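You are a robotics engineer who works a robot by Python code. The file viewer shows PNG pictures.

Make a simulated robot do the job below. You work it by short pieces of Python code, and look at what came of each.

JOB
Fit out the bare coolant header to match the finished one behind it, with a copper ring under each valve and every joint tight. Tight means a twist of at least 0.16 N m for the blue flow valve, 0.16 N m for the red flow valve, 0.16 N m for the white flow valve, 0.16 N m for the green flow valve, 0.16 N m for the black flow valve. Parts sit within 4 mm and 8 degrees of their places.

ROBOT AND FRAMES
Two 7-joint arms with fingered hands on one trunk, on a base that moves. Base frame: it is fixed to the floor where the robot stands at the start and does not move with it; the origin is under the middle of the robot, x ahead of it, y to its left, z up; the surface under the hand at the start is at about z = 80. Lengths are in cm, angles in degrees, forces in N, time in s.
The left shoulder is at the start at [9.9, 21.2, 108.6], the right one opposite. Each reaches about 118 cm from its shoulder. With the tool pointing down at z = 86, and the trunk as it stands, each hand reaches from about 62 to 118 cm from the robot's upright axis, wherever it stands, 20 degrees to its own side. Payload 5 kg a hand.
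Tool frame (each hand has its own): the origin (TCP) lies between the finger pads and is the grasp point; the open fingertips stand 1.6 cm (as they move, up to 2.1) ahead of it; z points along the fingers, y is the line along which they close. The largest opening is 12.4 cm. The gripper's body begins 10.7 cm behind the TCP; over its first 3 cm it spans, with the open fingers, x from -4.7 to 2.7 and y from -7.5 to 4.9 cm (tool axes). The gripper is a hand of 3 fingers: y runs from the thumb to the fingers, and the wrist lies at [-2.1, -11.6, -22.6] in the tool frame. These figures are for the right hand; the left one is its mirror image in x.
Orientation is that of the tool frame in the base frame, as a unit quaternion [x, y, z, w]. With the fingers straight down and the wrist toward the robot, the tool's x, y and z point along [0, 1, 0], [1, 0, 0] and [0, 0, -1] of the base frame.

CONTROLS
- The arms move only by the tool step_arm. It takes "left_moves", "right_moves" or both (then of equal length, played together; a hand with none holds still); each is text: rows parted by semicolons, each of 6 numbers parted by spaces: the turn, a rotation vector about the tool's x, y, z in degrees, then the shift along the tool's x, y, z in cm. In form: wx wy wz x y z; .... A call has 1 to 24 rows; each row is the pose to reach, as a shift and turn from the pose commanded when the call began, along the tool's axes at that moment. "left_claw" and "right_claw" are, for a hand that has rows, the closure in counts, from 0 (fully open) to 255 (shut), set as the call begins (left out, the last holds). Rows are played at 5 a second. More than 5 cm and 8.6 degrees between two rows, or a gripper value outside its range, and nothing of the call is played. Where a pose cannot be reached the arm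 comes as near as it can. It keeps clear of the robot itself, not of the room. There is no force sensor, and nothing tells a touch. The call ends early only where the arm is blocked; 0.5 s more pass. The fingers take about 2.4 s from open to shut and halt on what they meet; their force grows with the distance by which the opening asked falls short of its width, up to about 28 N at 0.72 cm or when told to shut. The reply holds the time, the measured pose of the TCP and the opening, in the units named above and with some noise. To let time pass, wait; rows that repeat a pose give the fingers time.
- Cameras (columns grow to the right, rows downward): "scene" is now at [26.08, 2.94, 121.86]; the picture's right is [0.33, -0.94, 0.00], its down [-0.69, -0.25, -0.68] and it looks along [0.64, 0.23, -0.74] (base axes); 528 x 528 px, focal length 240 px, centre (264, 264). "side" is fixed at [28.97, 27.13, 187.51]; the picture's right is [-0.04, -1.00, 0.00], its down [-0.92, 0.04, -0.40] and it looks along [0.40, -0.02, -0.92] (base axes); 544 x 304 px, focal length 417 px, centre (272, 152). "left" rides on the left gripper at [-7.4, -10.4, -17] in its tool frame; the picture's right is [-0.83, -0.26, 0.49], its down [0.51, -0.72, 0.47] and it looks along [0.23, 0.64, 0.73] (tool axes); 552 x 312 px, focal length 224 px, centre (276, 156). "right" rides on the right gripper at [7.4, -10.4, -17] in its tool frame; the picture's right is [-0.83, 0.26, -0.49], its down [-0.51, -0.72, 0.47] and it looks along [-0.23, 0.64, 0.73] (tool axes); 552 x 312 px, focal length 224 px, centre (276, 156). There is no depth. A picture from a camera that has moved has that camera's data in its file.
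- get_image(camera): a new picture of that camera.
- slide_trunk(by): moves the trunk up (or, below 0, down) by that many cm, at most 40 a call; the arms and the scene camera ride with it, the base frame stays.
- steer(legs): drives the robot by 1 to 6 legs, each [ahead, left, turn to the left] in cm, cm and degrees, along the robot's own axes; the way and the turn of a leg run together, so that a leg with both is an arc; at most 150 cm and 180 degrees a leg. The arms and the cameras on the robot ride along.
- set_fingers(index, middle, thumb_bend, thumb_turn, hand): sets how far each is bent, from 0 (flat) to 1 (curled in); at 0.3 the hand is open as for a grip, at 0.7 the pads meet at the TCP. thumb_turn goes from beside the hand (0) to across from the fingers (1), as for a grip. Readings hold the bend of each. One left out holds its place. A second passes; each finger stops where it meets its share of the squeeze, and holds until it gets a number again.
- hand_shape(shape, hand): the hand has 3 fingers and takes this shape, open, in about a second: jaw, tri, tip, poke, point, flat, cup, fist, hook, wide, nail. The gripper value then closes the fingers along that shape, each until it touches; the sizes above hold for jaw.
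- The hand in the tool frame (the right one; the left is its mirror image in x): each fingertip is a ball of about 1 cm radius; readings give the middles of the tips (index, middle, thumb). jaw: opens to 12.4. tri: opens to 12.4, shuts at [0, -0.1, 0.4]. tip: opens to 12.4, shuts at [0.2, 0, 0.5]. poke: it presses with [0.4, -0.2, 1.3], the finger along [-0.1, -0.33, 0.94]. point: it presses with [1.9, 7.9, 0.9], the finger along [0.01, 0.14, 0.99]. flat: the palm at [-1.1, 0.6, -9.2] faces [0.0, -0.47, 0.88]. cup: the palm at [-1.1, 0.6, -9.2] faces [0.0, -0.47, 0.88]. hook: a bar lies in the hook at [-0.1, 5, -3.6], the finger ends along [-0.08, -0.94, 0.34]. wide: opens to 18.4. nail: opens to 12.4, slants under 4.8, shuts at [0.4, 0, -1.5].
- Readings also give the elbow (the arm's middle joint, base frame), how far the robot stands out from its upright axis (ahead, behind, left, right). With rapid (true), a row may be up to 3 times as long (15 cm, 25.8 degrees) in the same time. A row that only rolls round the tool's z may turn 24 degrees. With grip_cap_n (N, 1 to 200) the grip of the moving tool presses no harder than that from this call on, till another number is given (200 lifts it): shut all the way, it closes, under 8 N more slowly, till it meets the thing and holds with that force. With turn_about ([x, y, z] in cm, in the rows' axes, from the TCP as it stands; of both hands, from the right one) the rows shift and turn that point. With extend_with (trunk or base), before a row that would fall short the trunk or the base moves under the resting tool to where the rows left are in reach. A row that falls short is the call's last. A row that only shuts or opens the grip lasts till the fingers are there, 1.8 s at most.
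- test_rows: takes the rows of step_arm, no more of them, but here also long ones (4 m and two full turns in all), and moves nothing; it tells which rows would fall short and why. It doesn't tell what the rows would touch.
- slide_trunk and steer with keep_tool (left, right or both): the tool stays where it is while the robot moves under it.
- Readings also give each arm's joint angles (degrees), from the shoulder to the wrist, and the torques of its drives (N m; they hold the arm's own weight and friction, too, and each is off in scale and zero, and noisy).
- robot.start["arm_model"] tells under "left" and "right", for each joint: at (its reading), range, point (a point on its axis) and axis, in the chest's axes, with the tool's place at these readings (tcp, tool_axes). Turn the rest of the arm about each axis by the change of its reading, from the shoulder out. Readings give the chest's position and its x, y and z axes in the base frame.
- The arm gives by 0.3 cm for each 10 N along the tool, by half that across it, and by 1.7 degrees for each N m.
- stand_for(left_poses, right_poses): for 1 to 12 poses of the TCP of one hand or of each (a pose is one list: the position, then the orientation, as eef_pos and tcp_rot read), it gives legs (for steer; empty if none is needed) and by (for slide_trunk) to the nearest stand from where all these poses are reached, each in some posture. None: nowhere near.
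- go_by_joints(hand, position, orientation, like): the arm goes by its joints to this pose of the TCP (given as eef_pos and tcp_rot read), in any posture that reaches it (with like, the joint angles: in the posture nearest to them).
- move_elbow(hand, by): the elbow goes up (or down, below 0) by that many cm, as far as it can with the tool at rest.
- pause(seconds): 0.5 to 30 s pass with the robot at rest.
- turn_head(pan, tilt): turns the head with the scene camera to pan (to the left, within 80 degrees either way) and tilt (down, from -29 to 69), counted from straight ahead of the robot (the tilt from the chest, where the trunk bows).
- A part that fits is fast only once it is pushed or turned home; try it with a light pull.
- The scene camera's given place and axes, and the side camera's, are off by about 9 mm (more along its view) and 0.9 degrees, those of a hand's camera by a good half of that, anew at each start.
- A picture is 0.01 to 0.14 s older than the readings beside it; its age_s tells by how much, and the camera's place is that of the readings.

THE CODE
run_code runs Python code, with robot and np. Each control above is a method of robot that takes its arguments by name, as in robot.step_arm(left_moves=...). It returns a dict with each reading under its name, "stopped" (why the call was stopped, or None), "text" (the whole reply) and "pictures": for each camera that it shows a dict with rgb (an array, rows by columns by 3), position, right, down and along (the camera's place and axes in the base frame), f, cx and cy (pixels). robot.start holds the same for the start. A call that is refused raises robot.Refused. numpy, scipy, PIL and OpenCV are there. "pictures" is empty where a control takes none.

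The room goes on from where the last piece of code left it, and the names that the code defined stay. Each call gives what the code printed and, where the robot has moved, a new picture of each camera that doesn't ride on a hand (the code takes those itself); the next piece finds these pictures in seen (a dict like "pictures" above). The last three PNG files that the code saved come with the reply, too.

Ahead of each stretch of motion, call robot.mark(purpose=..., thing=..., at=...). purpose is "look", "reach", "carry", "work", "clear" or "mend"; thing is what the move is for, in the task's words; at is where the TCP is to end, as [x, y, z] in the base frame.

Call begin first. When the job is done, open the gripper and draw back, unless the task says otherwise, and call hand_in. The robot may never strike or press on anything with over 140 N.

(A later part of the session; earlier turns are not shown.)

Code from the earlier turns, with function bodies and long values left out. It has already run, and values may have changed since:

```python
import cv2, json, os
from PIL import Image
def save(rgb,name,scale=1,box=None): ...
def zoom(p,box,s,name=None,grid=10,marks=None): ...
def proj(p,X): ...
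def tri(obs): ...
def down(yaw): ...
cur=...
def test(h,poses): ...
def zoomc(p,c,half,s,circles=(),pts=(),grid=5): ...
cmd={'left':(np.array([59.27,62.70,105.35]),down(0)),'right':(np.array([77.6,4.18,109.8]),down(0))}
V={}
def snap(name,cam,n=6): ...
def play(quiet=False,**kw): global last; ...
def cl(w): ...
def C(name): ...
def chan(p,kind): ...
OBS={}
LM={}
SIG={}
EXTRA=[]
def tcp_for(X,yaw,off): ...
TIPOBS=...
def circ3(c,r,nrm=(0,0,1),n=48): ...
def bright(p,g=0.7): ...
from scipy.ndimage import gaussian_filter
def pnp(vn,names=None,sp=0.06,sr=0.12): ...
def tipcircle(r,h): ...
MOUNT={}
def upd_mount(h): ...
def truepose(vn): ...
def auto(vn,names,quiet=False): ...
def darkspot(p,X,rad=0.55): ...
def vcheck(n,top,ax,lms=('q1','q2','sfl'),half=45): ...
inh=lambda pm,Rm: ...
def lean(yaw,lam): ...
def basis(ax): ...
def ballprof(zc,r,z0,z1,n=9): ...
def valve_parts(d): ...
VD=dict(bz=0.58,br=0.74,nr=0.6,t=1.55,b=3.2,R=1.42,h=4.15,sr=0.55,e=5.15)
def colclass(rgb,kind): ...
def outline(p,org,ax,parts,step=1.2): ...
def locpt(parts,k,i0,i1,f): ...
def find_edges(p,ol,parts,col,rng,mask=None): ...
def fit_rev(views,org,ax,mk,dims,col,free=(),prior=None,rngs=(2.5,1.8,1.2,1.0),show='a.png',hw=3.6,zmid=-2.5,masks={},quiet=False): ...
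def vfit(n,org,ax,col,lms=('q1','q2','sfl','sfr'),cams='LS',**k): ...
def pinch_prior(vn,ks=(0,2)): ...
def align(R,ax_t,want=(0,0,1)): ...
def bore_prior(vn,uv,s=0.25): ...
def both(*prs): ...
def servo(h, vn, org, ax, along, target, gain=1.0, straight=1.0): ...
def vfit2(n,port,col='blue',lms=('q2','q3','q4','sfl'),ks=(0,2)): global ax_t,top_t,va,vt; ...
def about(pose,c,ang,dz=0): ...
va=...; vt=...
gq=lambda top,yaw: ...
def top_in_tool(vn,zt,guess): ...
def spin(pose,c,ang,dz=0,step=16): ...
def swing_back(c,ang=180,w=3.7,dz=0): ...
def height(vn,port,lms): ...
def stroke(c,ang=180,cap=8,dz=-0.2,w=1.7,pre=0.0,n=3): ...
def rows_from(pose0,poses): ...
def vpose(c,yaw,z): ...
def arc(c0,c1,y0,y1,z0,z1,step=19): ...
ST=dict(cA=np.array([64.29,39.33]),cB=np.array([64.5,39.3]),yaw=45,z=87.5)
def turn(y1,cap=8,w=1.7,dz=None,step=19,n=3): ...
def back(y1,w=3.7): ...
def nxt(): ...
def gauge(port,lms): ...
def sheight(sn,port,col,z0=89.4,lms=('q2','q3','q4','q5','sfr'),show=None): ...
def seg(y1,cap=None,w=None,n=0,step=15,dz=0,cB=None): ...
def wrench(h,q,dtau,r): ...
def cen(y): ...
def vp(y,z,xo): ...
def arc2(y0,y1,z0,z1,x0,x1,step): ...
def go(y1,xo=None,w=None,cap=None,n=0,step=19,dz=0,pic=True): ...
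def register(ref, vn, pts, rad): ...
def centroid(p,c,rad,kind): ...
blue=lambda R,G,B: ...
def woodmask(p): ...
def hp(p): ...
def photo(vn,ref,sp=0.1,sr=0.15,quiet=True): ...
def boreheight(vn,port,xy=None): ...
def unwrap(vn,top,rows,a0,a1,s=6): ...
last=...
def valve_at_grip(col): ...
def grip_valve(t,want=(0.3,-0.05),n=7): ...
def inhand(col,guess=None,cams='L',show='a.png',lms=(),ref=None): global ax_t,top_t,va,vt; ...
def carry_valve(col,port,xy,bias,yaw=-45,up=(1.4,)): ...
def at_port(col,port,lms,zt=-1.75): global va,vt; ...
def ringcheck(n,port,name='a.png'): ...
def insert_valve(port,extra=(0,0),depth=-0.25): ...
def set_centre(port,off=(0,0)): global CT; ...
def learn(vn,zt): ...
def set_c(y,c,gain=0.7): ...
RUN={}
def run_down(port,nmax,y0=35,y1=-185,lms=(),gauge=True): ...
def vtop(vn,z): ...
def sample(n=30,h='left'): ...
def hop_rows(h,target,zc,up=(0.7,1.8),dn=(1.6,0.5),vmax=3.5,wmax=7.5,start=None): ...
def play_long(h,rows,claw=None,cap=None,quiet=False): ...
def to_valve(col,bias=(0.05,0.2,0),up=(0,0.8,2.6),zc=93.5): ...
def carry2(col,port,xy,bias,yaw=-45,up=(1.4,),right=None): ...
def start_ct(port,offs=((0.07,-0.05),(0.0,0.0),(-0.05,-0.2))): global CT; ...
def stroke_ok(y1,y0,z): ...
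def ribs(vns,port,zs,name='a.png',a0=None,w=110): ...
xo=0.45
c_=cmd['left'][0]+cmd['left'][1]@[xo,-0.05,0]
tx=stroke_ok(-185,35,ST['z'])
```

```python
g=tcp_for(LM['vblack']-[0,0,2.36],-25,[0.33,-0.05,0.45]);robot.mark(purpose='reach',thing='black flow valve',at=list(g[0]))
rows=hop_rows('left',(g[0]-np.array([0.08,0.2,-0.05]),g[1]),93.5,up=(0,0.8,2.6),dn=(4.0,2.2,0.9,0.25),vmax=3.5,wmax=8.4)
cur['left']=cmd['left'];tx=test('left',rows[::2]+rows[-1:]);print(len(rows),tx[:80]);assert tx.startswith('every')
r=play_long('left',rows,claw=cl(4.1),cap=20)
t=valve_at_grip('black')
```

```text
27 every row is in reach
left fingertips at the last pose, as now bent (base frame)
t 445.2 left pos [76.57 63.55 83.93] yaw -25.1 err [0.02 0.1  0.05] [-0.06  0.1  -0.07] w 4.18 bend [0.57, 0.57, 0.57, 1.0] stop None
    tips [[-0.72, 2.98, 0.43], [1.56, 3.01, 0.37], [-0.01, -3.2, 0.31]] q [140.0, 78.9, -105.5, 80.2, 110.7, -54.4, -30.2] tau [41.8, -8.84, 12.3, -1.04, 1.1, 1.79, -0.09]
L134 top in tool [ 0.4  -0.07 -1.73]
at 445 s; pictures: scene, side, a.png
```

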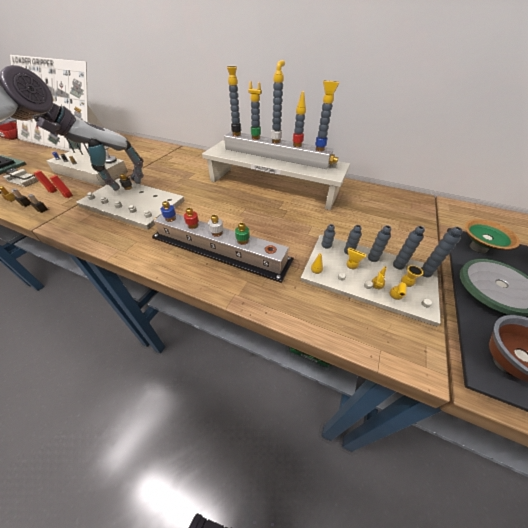

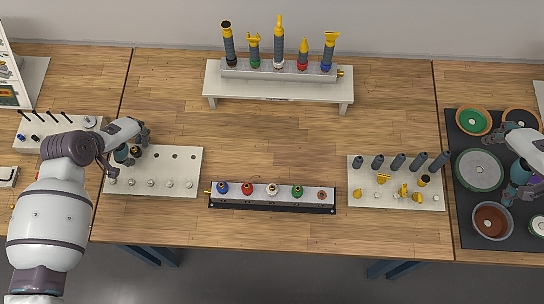

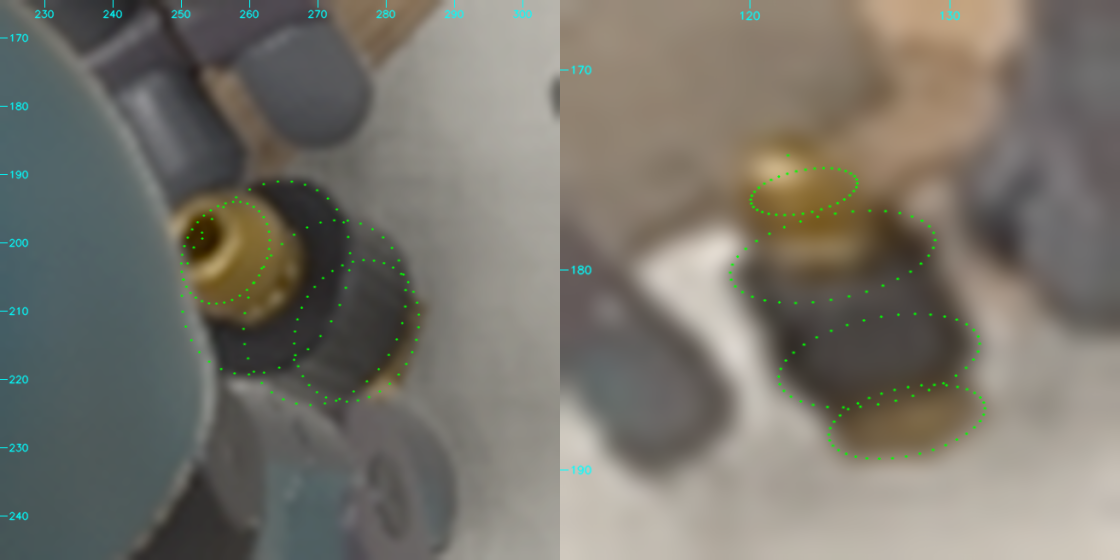

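```python
d=cmd['left'][1]@np.array([0.05,-0.04,0.08]);g_=(cmd['left'][0]+d,cmd['left'][1])
r=play(left=[g_]*7,left_claw=cl(1.2),grip_cap_n=6,quiet=True);tc=tipcircle(r,'left');print('grip',r['left_fingertips'],tc);ok=2.15<tc[1]<2.42
if ok:
    robot.mark(purpose='carry',thing='black flow valve',at=list(np.r_[LM['p5'][:2],87.8]))
    g_=tcp_for(LM['p5'],-45,[0.42,0.02,0]);tg=np.r_[g_[0][:2],88.65]-np.array([-0.15,0.08,0])
    rows=hop_rows('left',(tg,g_[1]),94.2,up=(0.4,1.2,2.4,4.0),dn=(3.6,1.8,0.5),vmax=3.8)
    cur['left']=cmd['left'];tx=test('left',rows);print(len(rows),tx[:60]);assert tx.startswith('every')
    r=play(left=rows);print(tipcircle(r,'left'))
    n=nxt();vn='L%d'%n;sn='S%d'%n;snap(vn,'left',8);snap(sn,'scene',10);save(V[vn]['rgb'],'b.png',2)
    auto(vn,['sfr']);auto(sn,['sfr','sfl'])
```

```text
grip [[-0.76, 2.02, 0.54], [1.65, 2.12, 0.52], [0.04, -2.18, 0.3]] (array([0.53, 0.09]), np.float64(2.320706967284046))
24 every row is in reach
left fingertips at the last pose, as n
t 452.0 left pos [61.93 13.64 88.61] yaw -44.8 err [-0.    0.09 -0.04] [-0.3   0.12  0.18] w 2.07 bend [0.64, 0.63, 0.63, 1.0] stop None
    tips [[-0.87, 1.89, 0.5], [1.51, 2.11, 0.35], [-0.05, -2.17, 0.37]] q [146.0, 63.0, -104.7, 130.5, 81.9, -52.2, 27.2] tau [43.52, -7.11, 9.46, -2.88, -0.2, 2.12, -0.1]
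(array([0.5 , 0.05]), np.float64(2.290847624381002))
L135 [('sfr', [0.22, 0.06])]
S135 [('sfr', [-0.19, 0.52]), ('sfl', [-0.46, -0.23])]
at 452 s; pictures: scene, side, b.png
```

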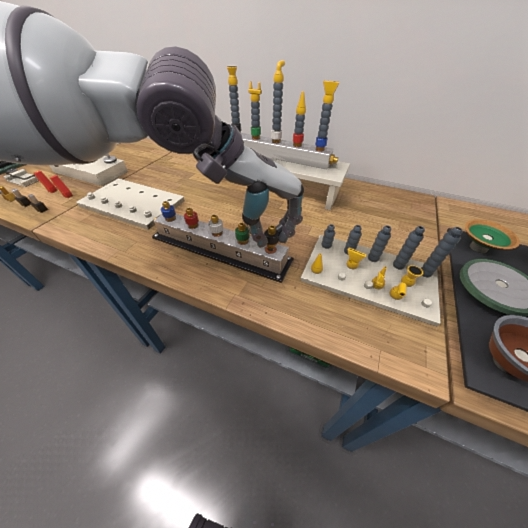

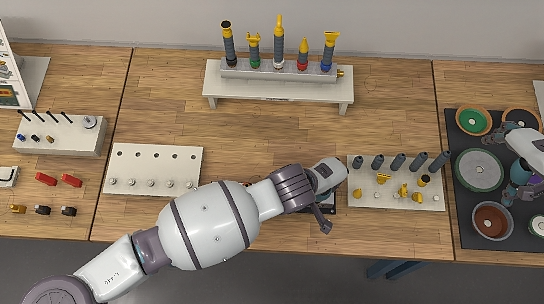

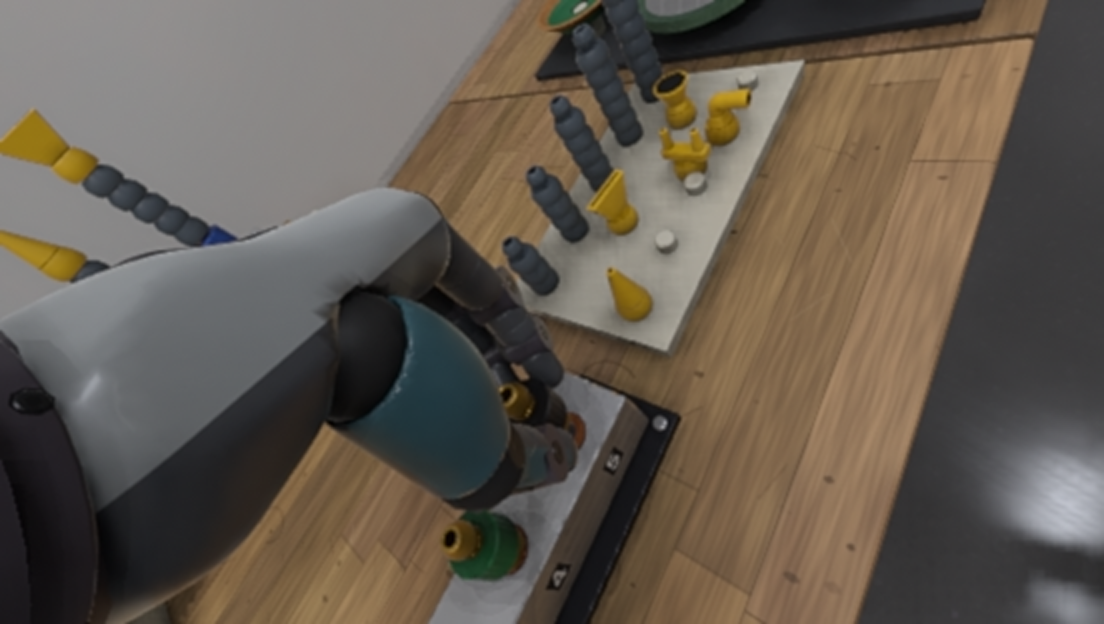

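```python
def at_port2(col,port,ref,zt,n=None):
    global vt,va
    if n is None: n=nxt();snap('L%d'%n,'left',8);snap('S%d'%n,'scene',10)
    vn='L%d'%n;sn='S%d'%n
    auto(vn,['sfr'],True);pnp(vn,sp=0.08);photo(vn,ref,quiet=False);print('sfr resid',proj(C(vn),LM['sfr'])-OBS[(vn,'sfr')]);auto(sn,['sfr','sfl'],True);pnp(sn,sp=0.1)
    pm,Rm=truepose(vn);t=top_in_tool(vn,zt-0.13,[0.35,0.0]);tc=tipcircle(last,'left')[0];print(vn,'bore in tool',t,'circle',tc)
    pr=lambda o,a:np.r_[((Rm.T@(o-a*2.2-pm))[:2]-tc)/0.08,((Rm.T@(o-pm))[2]-zt)/0.08,a[:2]/0.025]
    vt,va,_=fit_rev([vn,sn],pm+Rm@np.r_[t[:2],zt],[0,0,1],valve_parts,VD,col,prior=pr)
    print('   top in tool',Rm.T@(vt-pm),'tip-port',vt-va*5.2-LM[port],'ring-port',LM['q'+port[1]]-LM[port],'upright guess',pm+Rm@np.r_[(t[:2]+tc)/2,zt+5.2]-LM[port],'true-cmd',pm-cmd['left'][0]);ringcheck(n,port,'b.png');return vn
at_port2('black','p5','L119',-1.8,135)
```

```text
L135 photo 14087 [-0.02  0.06  0.08 -0.04  0.03  0.08] corr 0.96
sfr resid [ 0.02 -0.29]
L135 bore in tool [ 0.28  0.06 -1.93] circle [0.5  0.05]
fit org [62.3  13.78 90.35] axis [0.005, -0.004, 1.0] tilt 0.4 n [37, 28] sd [0.05 0.02 0.05] [0.87 0.77] rms 0.63 {}
   top in tool [ 0.36  0.21 -1.77] tip-port [ 0.18 -0.11  0.64] ring-port [-0.04 -0.02  0.25] upright guess [ 0.1  -0.03  0.67] true-cmd [-0.04  0.11 -0.06]
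L135 ring seen at [-0.01  0.08  0.  ] 0.00862327857716949 16
S135 ring seen at [ 0.05 -0.06  0.  ] 0.032440201974422544 27
at 452 s; pictures: a.png, b.png
```

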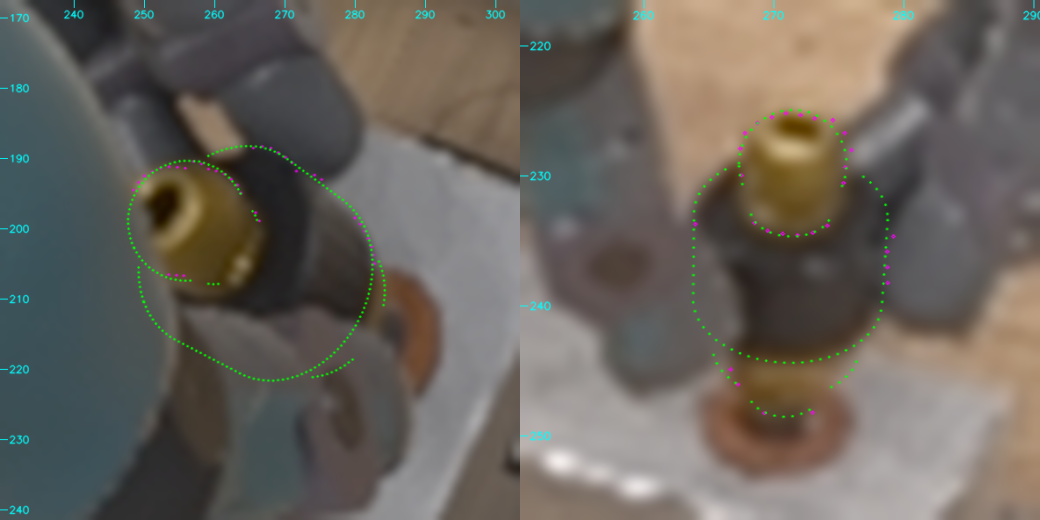

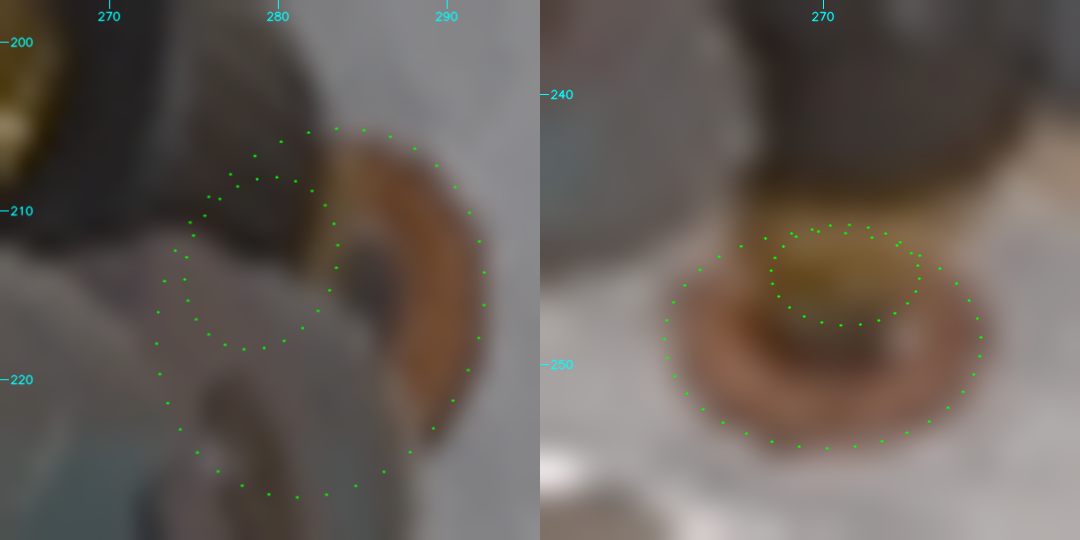

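```python
p0,R=cmd['left'];d=np.array([-0.15,0.05,0]);r=play(left=[(p0+d+[0,0,z],R) for z in(-0.1,-0.35,-0.62,-0.86)])
vn=at_port2('black','p5','L119',-1.8)
```

```text
t 453.1 left pos [61.76 13.68 87.8 ] yaw -44.8 err [-0.02  0.08  0.01] [-0.3   0.12  0.18] w 2.05 bend [0.64, 0.63, 0.63, 1.0] stop None
    tips [[-0.87, 1.89, 0.5], [1.51, 2.11, 0.35], [-0.05, -2.17, 0.37]] q [145.2, 63.1, -104.8, 130.7, 80.8, -51.7, 27.6] tau [41.53, -6.42, 9.33, -2.72, -0.18, 1.71, 0.1]
L136 photo 14118 [-0.01 -0.02  0.09 -0.09  0.02  0.03] corr 0.96
sfr resid [ 0.15 -0.34]
L136 bore in tool [ 0.31 -0.05 -1.93] circle [0.5  0.05]
fit org [62.17 13.92 89.58] axis [-0.004, 0.013, 1.0] tilt 0.8 n [35, 29] sd [0.05 0.02 0.05] [0.87 0.68] rms 0.59 {}
   top in tool [ 0.42  0.1  -1.79] tip-port [ 0.1  -0.07 -0.14] ring-port [-0.04 -0.02  0.25] upright guess [-0.01  0.04 -0.13] true-cmd [0.02 0.08 0.  ]
L136 ring seen at [-0.02  0.09  0.  ] 0.022460062178352946 20
S136 ring seen at [0.13 0.03 0.  ] 0.029716119173553768 27
at 453 s; pictures: scene, side, a.png, b.png
```

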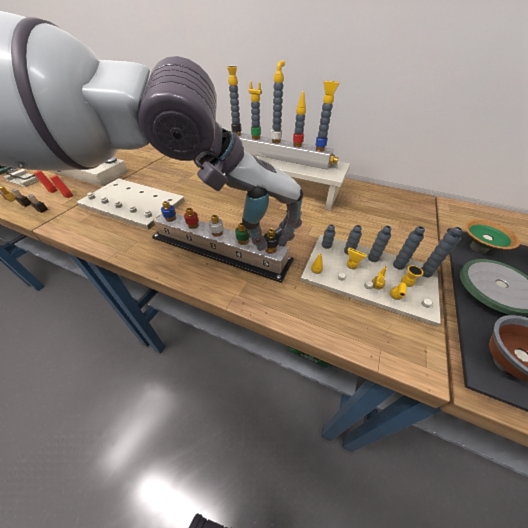

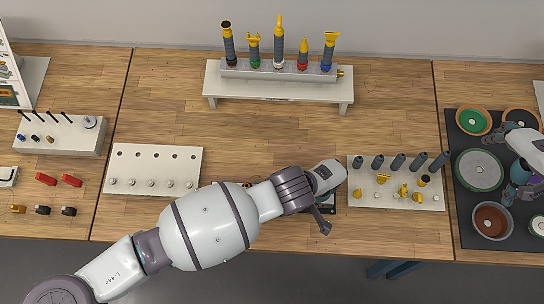

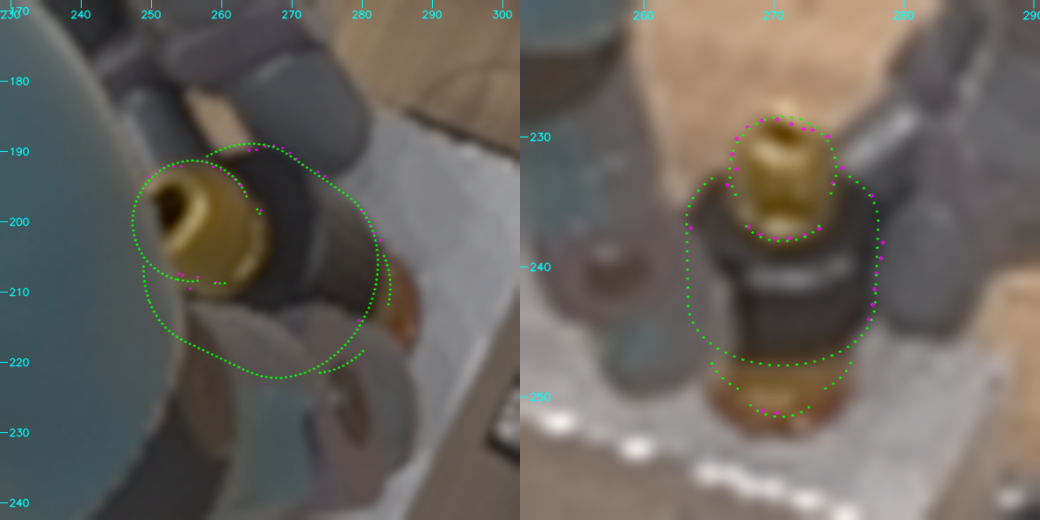

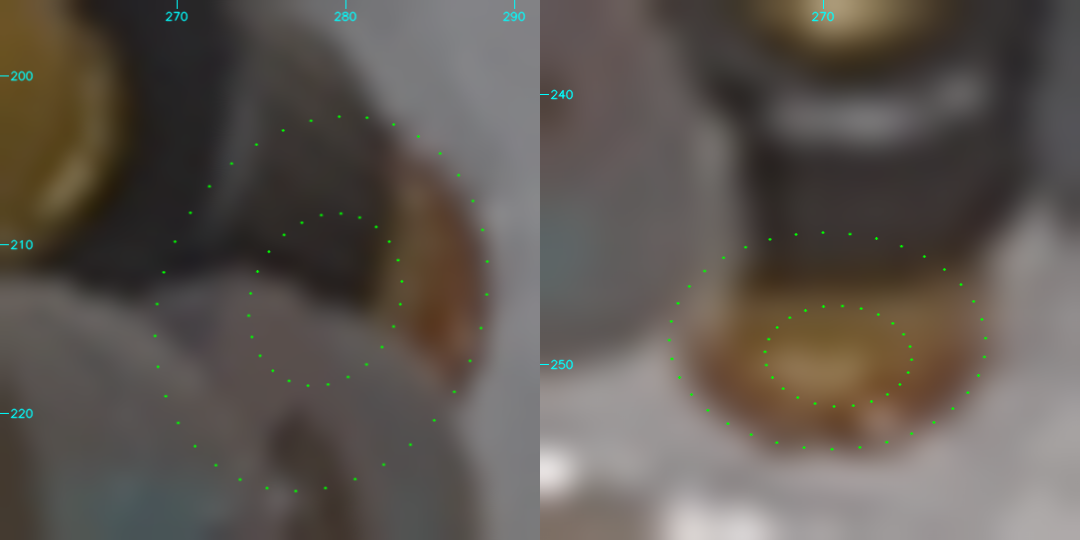

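```python
xo=0.4;c_=cmd['left'][0]+cmd['left'][1]@[xo,-0.05,0];print(c_-LM['p5'])
start_ct('p5',((-0.1,-0.15),(c_-LM['p5'])[:2],(0.05,-0.2)));ST.update(yaw=-45,xo=xo,z=cmd['left'][0][2])
tx=stroke_ok(-185,35,ST['z']);print(tx)
if tx.startswith('every'):
    robot.mark(purpose='work',thing='black flow valve',at=list(np.r_[LM['p5'][:2],87.1]))
    vn=go(-180,xo=0.36,step=13,dz=-0.22)
    vn=go(-180,w=3.7,cap=20,n=2);ST['closed']=False
    photo(vn,'L121',quiet=False);print(boreheight(vn,'p5'))
    p=C(vn);Image.fromarray(zoomc(bright(p),proj(p,np.r_[LM['p5'][:2],87]),36,10,[],np.vstack([proj(p,circ3(np.r_[LM['p5'][:2],z],r_,n=36)) for z,r_ in[(89.5-1.46,1.44),(89.5-3.27,1.44),(89.6,0.3)]]))).save('a.png');save(V[vn]['rgb'],'b.png',2)
```

```text
[-0.06  0.01  3.27]
every row is in reach
left fingertips at the last pose, as now bent (base frame): [[60.1, 14.9, 87.2], [59.7, 12.6, 87.3], [64.1, 13.8, 87.3]]
L137 t 456.0 yaw -180 err [ 0.14  0.31 -0.04] top [ 0.39 -0.07] tips [[-0.88, 1.8, 0.45], [1.46, 2.0, 0.37], [-0.28, -2.26, 0.39]] tau [3.27, 0.96, -0.26]
L138 t 457.4 yaw -180 err [-0.01  0.07 -0.14] top [ 0.31 -0.16] tips [[-0.94, 2.73, 0.55], [1.53, 2.76, 0.55], [-0.01, -2.93, 0.36]] tau [1.69, -0.81, -0.02]
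L138 photo 7395 [ 0.12  0.   -0.02  0.18  0.17  0.05] corr 0.92
(np.float64(89.38), np.float64(0.34))
at 457 s; pictures: scene, side, a.png, b.png
```

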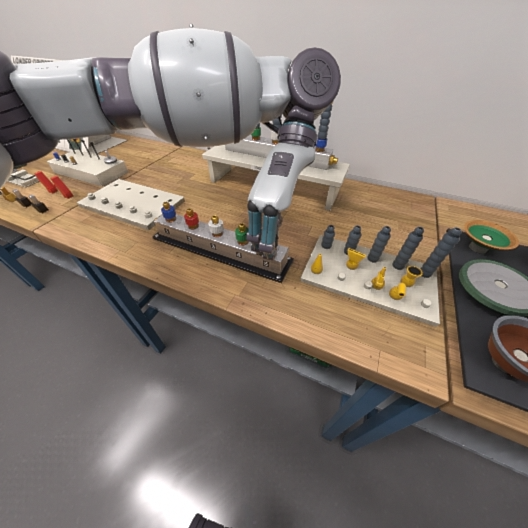

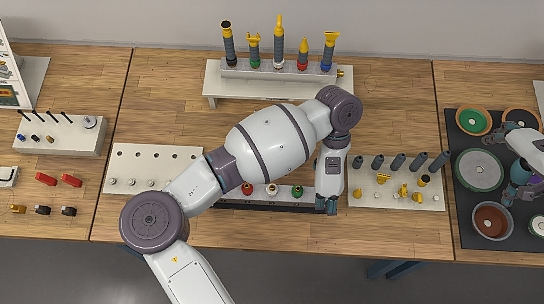

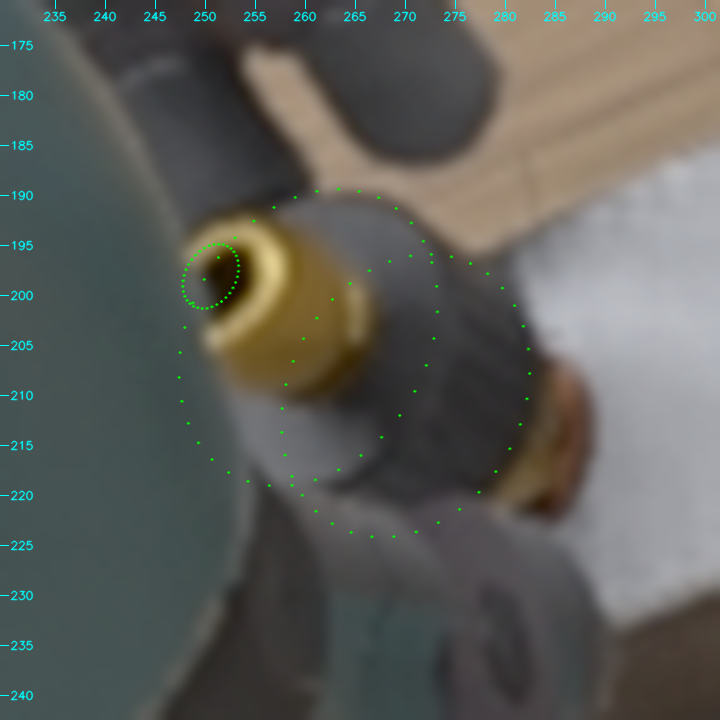

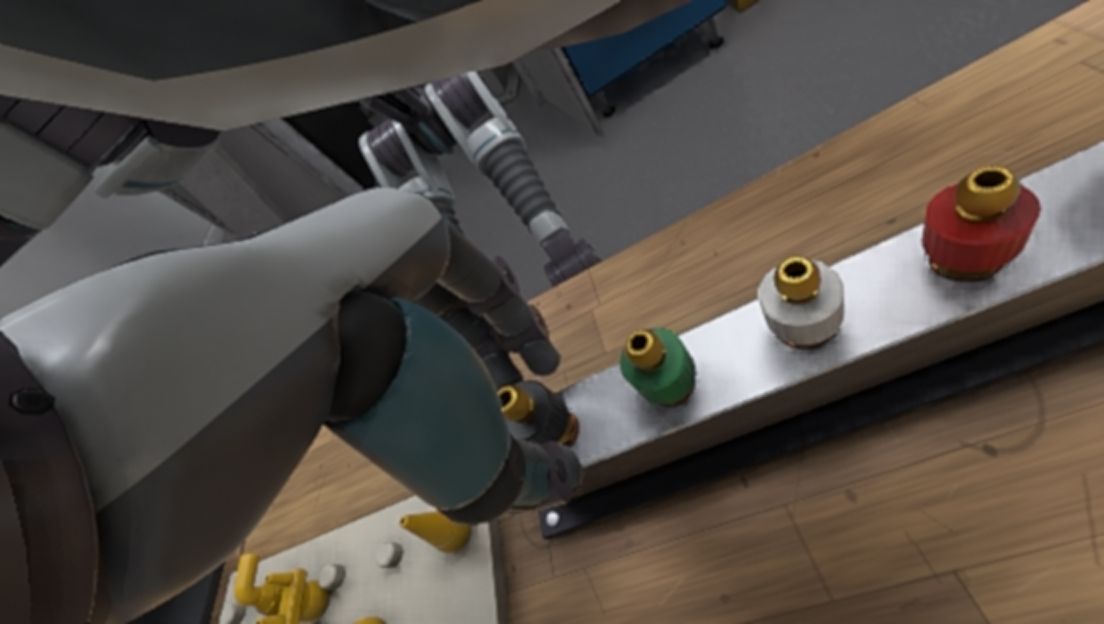

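```python
RUN['p5']=dict(turned=135,ref=None,h=[])
print(run_down('p5',3,lms=['sfr']))
```

```text
L139 t 460.5 yaw 35 err [-0.11 -0.02 -0.21] top [0.11 0.06] tips [[-0.94, 2.73, 0.55], [1.53, 2.76, 0.55], [-0.01, -2.93, 0.36]] tau [-1.45, -0.52, 0.17]
   turned 135 height (np.float64(89.704), np.float64(0.62)) centre [ 0.11 -0.15]
L140 t 464.9 yaw -185 err [ 0.24  0.19 -0.11] top [ 0.2 -0.1] tips [[-0.82, 1.85, 0.44], [1.54, 1.87, 0.4], [-0.21, -2.32, 0.43]] tau [4.13, 1.13, -0.43]
L141 t 469.2 yaw 35 err [-0.06  0.17 -0.07] top [ 0.09 -0.08] tips [[-0.91, 2.79, 0.38], [1.48, 2.82, 0.52], [-0.03, -2.91, 0.44]] tau [-1.33, -0.69, 0.07]
   turned 355 height (np.float64(89.598), np.float64(0.48)) centre [ 0.04 -0.22]
L142 t 473.6 yaw -185 err [ 0.15  0.44 -0.06] top [ 0.22 -0.06] tips [[-0.88, 1.93, 0.31], [1.45, 1.83, 0.46], [-0.26, -2.37, 0.37]] tau [3.63, 1.2, -0.52]
L143 t 478.1 yaw 35 err [ 0.05  0.12 -0.15] top [ 0.2  -0.02] tips [[-0.79, 2.82, 0.49], [1.53, 2.76, 0.51], [-0.11, -3.02, 0.46]] tau [-1.26, -0.67, -0.02]
   turned 575 height (np.float64(89.514), np.float64(0.71)) centre [-0.02 -0.21]
L144 t 482.5 yaw -185 err [ 0.23  0.26 -0.07] top [ 0.08 -0.01] tips [[-0.82, 1.99, 0.49], [1.45, 1.89, 0.39], [0.11, -2.3, 0.24]] tau [2.92, 0.44, -0.34]
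running
at 483 s; pictures: scene, side
```

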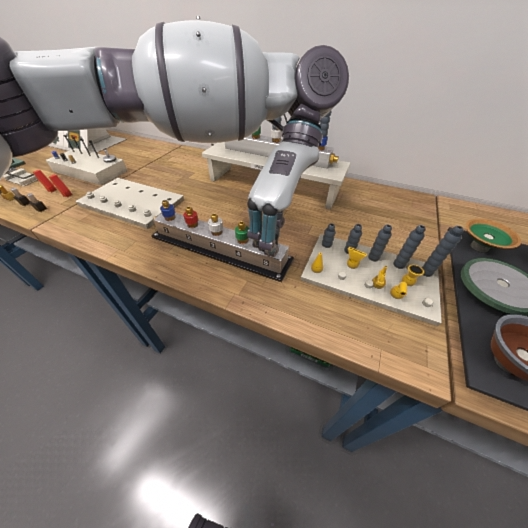

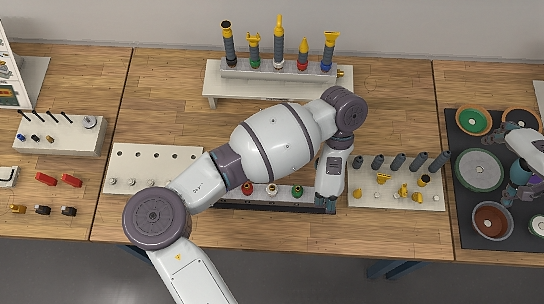

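```python
print(run_down('p5',3))
ribs(['L140','L142','L144','L146','L148','L150'],'p5',[89.5,89.42,89.35,89.27,89.2,89.12])
for k in RUN: print(k,[(a,float(b)) for a,b in RUN[k]['h']])
```

```text
L145 t 486.8 yaw 35 err [ 0.01 -0.    0.02] top [0.22 0.1 ] tips [[-0.98, 2.82, 0.41], [1.48, 2.77, 0.38], [0.02, -2.92, 0.43]] tau [-1.22, -0.7, -0.02]
   turned 795 height (np.float64(89.456), np.float64(0.64)) centre [ 0.03 -0.06]
L146 t 490.7 yaw -185 err [ 0.05  0.21 -0.01] top [ 0.04 -0.06] tips [[-0.92, 2.04, 0.45], [1.6, 1.81, 0.46], [-0.07, -2.31, 0.32]] tau [3.56, -0.11, -0.13]
L147 t 494.9 yaw 35 err [-0.    0.06 -0.08] top [0.16 0.05] tips [[-0.98, 2.78, 0.46], [1.64, 2.74, 0.5], [0.01, -2.85, 0.38]] tau [-1.27, -0.74, -0.12]
   turned 1015 height (np.float64(89.416), np.float64(0.59)) centre [ 0.02 -0.11]
L148 t 499.4 yaw -185 err [ 0.06  0.24 -0.13] top [0.24 0.02] tips [[-0.94, 1.91, 0.46], [1.46, 1.93, 0.38], [-0.21, -2.15, 0.35]] tau [2.56, 0.78, -0.36]
L149 t 503.8 yaw 35 err [-0.05  0.07 -0.1 ] top [ 0.03 -0.03] tips [[-0.79, 2.79, 0.5], [1.58, 2.78, 0.52], [-0.01, -2.89, 0.44]] tau [-1.26, -0.63, -0.01]
   turned 1235 height (np.float64(89.312), np.float64(0.62)) centre [ 0.03 -0.23]
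L150 t 508.2 yaw -185 err [ 0.04  0.24 -0.09] top [ 0.09 -0.07] tips [[-0.93, 2.07, 0.46], [1.5, 1.86, 0.53], [-0.18, -2.34, 0.25]] tau [3.23, 0.81, -0.32]
running
from azimuth 15
p2 [(115, 89.532), (335, 89.484), (555, 89.416), (775, 89.338), (995, 89.262), (1215, 89.16), (1435, 89.1), (1655, 89.062), (1875, 89.086)]
p3 [(135, 89.646), (355, 89.576), (575, 89.498), (795, 89.436), (1015, 89.346), (1235, 89.28)]
p4 [(135, 89.636), (355, 89.546), (575, 89.484), (795, 89.386), (1015, 89.354), (1235, 89.234)]
p5 [(135, 89.704), (355, 89.598), (575, 89.514), (795, 89.456), (1015, 89.416), (1235, 89.312)]
at 508 s; pictures: scene, side, a.png
```

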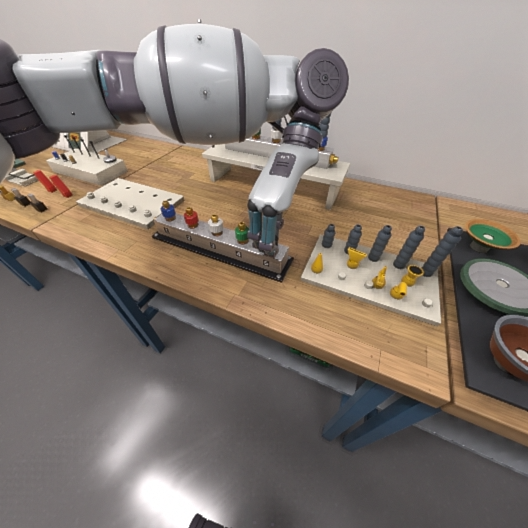

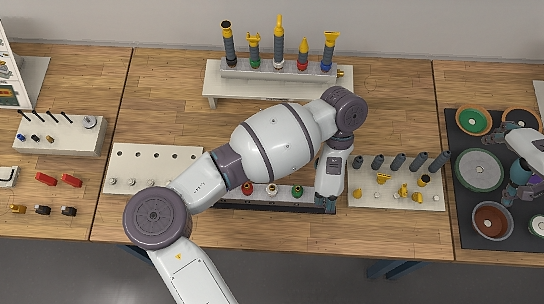

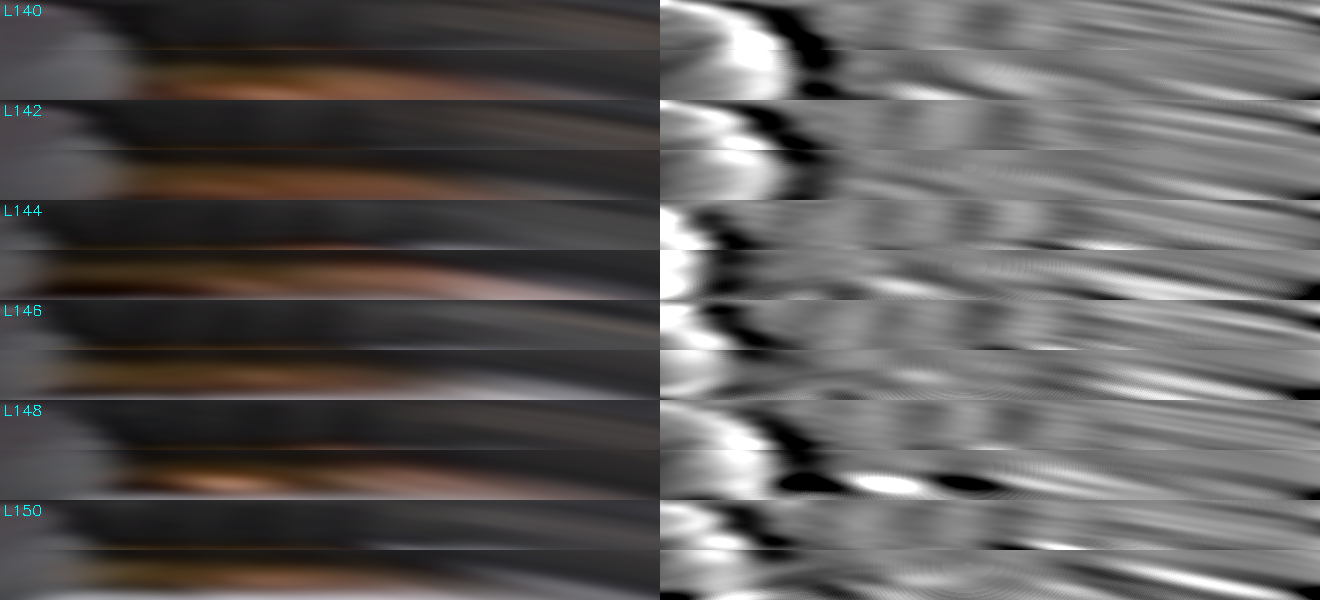

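```python
TR=np.array([64.5,-5.5,85.])
def crop(vn,s=5,pad=4,name=None):
    p=C(vn);P=np.array([[x,y,z] for x in(56,72) for y in(-19,7) for z in(81.5,)]+[[69,-17,94],[71,4,88]]);u=proj(p,P);H,W=p['rgb'].shape[:2]
    b=(max(0,int(u[:,0].min())-pad),max(0,int(u[:,1].min())-pad),min(W,int(u[:,0].max())+pad),min(H,int(u[:,1].max())+pad));print(vn,b)
    return zoom(bright(p,0.8),b,s,name=name)
crop('L135',6,name='a.png');crop('R2',5,name='b.png');crop('S0',7,name='c.png');
```

```text
L135 (244, 0, 419, 187)
R2 (0, 85, 231, 271)
S0 (289, 223, 455, 338)
at 508 s; pictures: a.png, b.png, c.png
```

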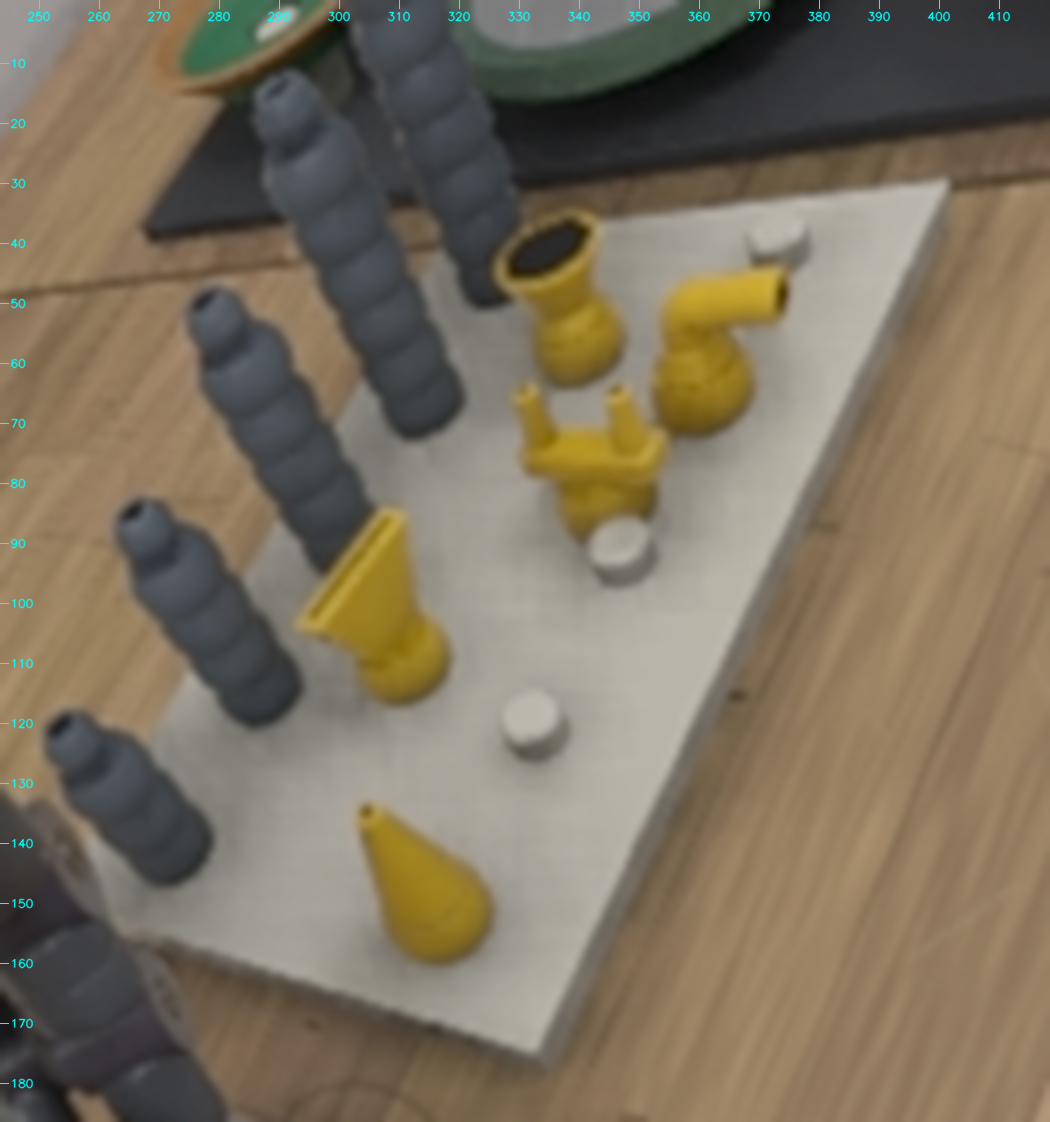

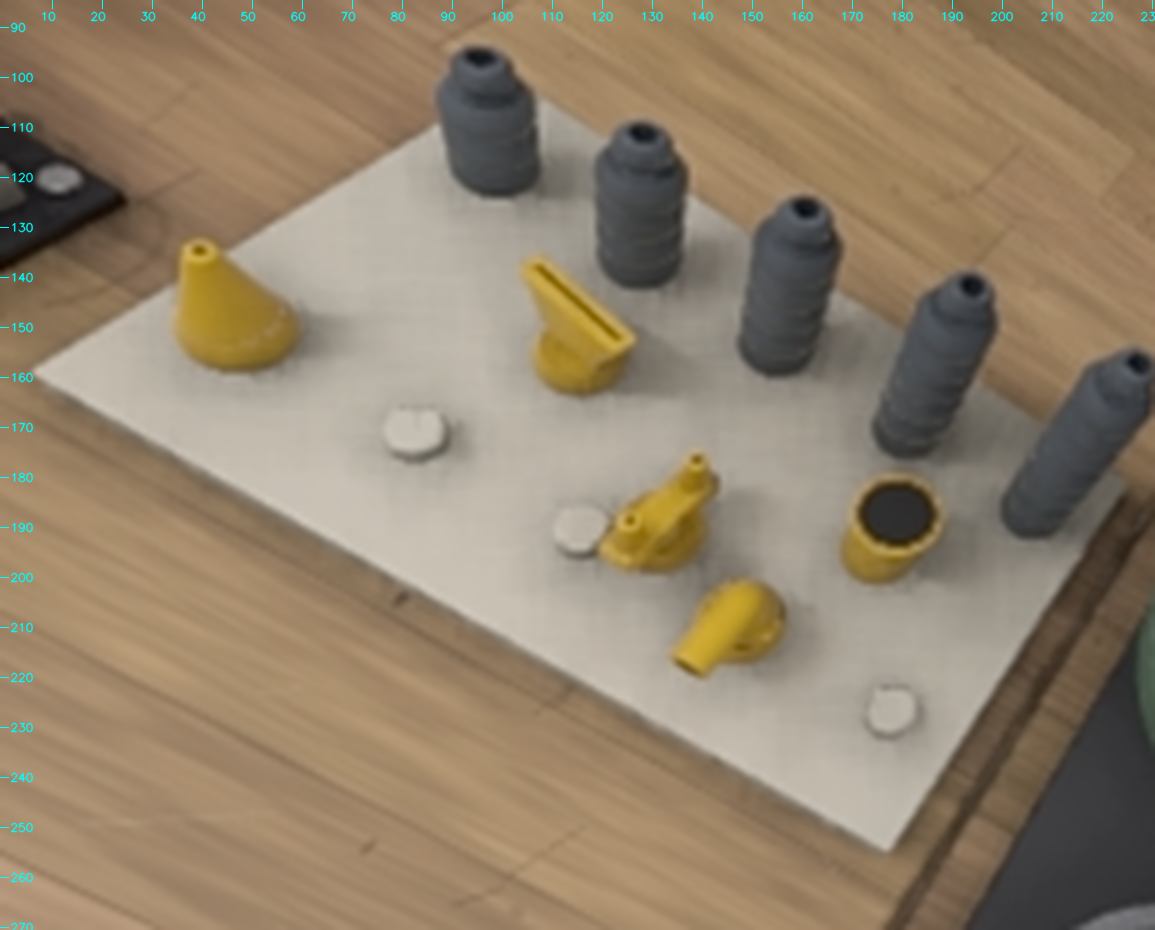

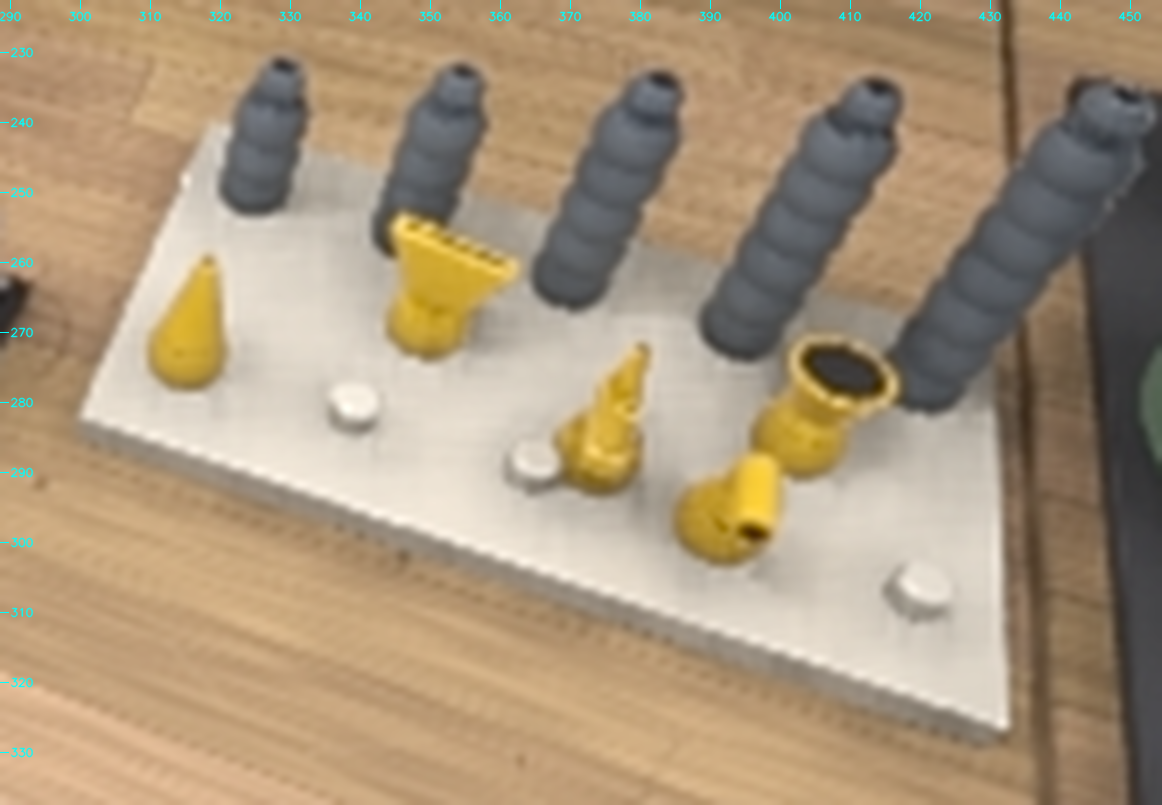

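```python
def spot(p,u,rad,sign=-1,pct=65):
    I=gaussian_filter(chan(p,'gray'),0.4)*sign;Y,X=np.mgrid[:I.shape[0],:I.shape[1]];u=np.array(u,float)
    for it in range(5):
        d=np.hypot(X-u[0],Y-u[1]);m=d<rad+0.5;soft=np.clip(rad+0.5-d,0,1);lo=np.percentile(I[m],100-pct);hi=I[m].max();w=np.clip(I-(lo+0.3*(hi-lo)),0,0.55*(hi-lo))*soft;u=np.array([(w*X).sum(),(w*Y).sum()])/w.sum()
    return u
man={'L135':dict(h3=(254,120.7),h4=(266.3,84.7),h5=(278,49.2),h6=(290.2,14),cone=(304.7,134.8),funnel=(334.7,41.2),g1=(332.2,118.7),g2=(346.8,90),g3=(373.2,38.7),twa=(331.3,64.8),twb=(346.7,64.8),knot=(366.5,115.3),cfl=(333.7,175.7),cfr=(401.5,29.8)),
'R2':dict(h3=(95.3,96.1),h4=(128.1,111.1),h5=(160.5,126.1),h6=(193.7,141.7),h7=(226.5,157.1),cone=(39.3,134.5),funnel=(178.9,187.1),g1=(82.5,170.5),g2=(115.7,190.1),g3=(177.7,226.3),twa=(138.9,176.7),twb=(125.5,188.7),knot=(79.9,204.1),cfl=(6.7,159.3),cfr=(177.1,254.7)),
'S0':dict(h3=(328.9,231.9),h4=(354.5,232.8),h5=(382.6,233.8),h6=(413.8,234.9),h7=(448.9,236.1),cone=(318.4,259.6),funnel=(408.9,275.6),g1=(339.1,279.9),g2=(364.9,288.4),g3=(420.2,305.8),knot=(346.2,302.1),cfl=(300.2,281.9),cfr=(432.6,326.4),twa=(380.2,272.1))}
for vn in man:
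    p=V[vn]
    for l,u in man[vn].items():
        u2=np.array(u,float)
        if l[0]=='h' and vn!='S0': u2=spot(p,u,2.6 if vn=='R2' else 2.0)
        if l=='knot': u2=spot(p,u,2.2)
        if l=='funnel': u2=spot(p,u,9 if vn!='S0' else 7)
        if np.abs(u2-u).max()>0.7: print(vn,l,u2-u);u2=np.array(u,float)
        OBS[(vn,l)]=u2;SIG[(vn,l)]=0.45 if l[:2] in('cf','tw') or vn=='S0' else 0.3
for l in man['L135']:
    if l in man['S0']: X,e=tri([(C(v),OBS[(v,l)]) for v in('L135','S0')]);print(l,X,np.round(e,2).tolist(),'R2 err',proj(C('R2'),X)-OBS[('R2',l)])
print(len(OBS),sorted({k[0] for k in OBS}),len(TIPOBS),len(EXTRA))
```

```text
L135 h5 [-0.71  0.63]
L135 h6 [-1.31 -3.1 ]
L135 funnel [-1.07 -0.55]
h3 [71.3   3.38 86.84] [[0.21, 0.15], [0.06, -0.15]] R2 err [ 0.   -0.26]
h4 [70.83 -1.79 88.36] [[0.26, 0.19], [0.07, -0.21]] R2 err [-0.25 -0.47]
h5 [70.28 -6.89 89.93] [[0.32, 0.25], [0.09, -0.27]] R2 err [-0.7  -0.24]
h6 [ 69.75 -11.98  91.47] [[0.34, 0.27], [0.11, -0.31]] R2 err [-1.31 -0.56]
cone [63.05  4.02 85.71] [[-0.03, -0.03], [-0.01, 0.02]] R2 err [1.14 0.18]
funnel [ 65.66 -13.66  84.76] [[0.22, 0.2], [0.12, -0.21]] R2 err [ 0.71 -0.19]
g1 [62.41 -1.07 82.05] [[0.23, 0.25], [0.14, -0.18]] R2 err [-0.71  0.01]
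g2 [62.06 -6.33 81.89] [[0.31, 0.32], [0.19, -0.26]] R2 err [1.09 0.34]
g3 [ 61.1  -16.47  82.02] [[0.23, 0.23], [0.15, -0.22]] R2 err [-0.15  0.01]
twa [64.09 -8.07 85.27] [[-0.12, -0.11], [-0.06, 0.1]] R2 err [-0.57 -0.54]
knot [58.82 -3.4  79.97] [[0.15, 0.18], [0.11, -0.12]] R2 err [0.15 0.08]
cfl [59.86  6.62 81.05] [[-0.47, -0.7], [-0.37, 0.32]] R2 err [-0.68  0.34]
cfr [ 57.69 -18.59  81.22] [[0.11, 0.11], [0.08, -0.1]] R2 err [0.3  0.15]
361 ['D0', 'D35', 'L0', 'L1', 'L10', 'L100', 'L101', 'L103', 'L104', 'L11', 'L117', 'L118', 'L119', 'L121', 'L122', 'L13', 'L135', 'L136', 'L139', 'L14', 'L15', 'L16', 'L17', 'L18', 'L19', 'L2', 'L20', 'L21', 'L22', 'L23', 'L24', 'L25', 'L26', 'L29', 'L3', 'L30', 'L31', 'L32', 'L33', 'L34', 'L35', 'L39', 'L40', 'L41', 'L42', 'L43', 'L44', 'L45', 'L46', 'L48', 'L5', 'L50', 'L52', 'L53', 'L54', 'L6', 'L7', 'L75', 'L76', 'L79', 'L8', 'L99', 'R2', 'S0', 'S100', 'S101', 'S117', 'S118', 'S119', 'S135', 'S136', 'S35', 'S39', 'S40', 'S41', 'S43', 'S54', 'S56', 'S67', 'S75', 'S76', 'S99'] 4 0
at 508 s; pictures: none, as the robot has not moved
```

```python
def virt(h,pose):
    p,R=pose;c=p+R@MOUNT[h][0];Rc=R@MOUNT[h][1];return dict(position=c,right=Rc[:,0],down=Rc[:,1],along=Rc[:,2],f=224,cx=276,cy=156,cam=h)
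upd_mount('right');print(MOUNT)
def vis(h,pose,bgv,name):
    q=virt(h,pose);im=cv2.resize(V[bgv]['rgb'],None,fx=2,fy=2).copy()
    for k in range(1,6):
        for z in(85,89,93,97,101,104):
            u=proj(q,np.r_[LM['p%d'%k][:2],z]);cv2.circle(im,(int(u[0]*2),int(u[1]*2)),4,[(0,0,255),(255,0,0),(255,255,255),(0,255,0),(255,0,255)][k-1],-1)
    Image.fromarray(im).save(name)
vis('left',(np.array([70,58,97.]),down(-55)),'L138','a.png')
vis('left',(np.array([66,54,96.]),down(-25)),'L138','b.png')
vis('left',(np.array([72,56,94.]),down(-70)),'L138','c.png')
```

```text
{'left': (array([ -7.45, -10.48, -17.08]), array([[-0.83,  0.51,  0.23],
       [-0.26, -0.72,  0.64],
       [ 0.49,  0.47,  0.73]])), 'right': (array([  7.4 , -10.35, -16.96]), array([[-0.83, -0.51, -0.23],
       [ 0.26, -0.72,  0.64],
       [-0.49,  0.47,  0.73]]))}
at 508 s; pictures: a.png, b.png, c.png
```

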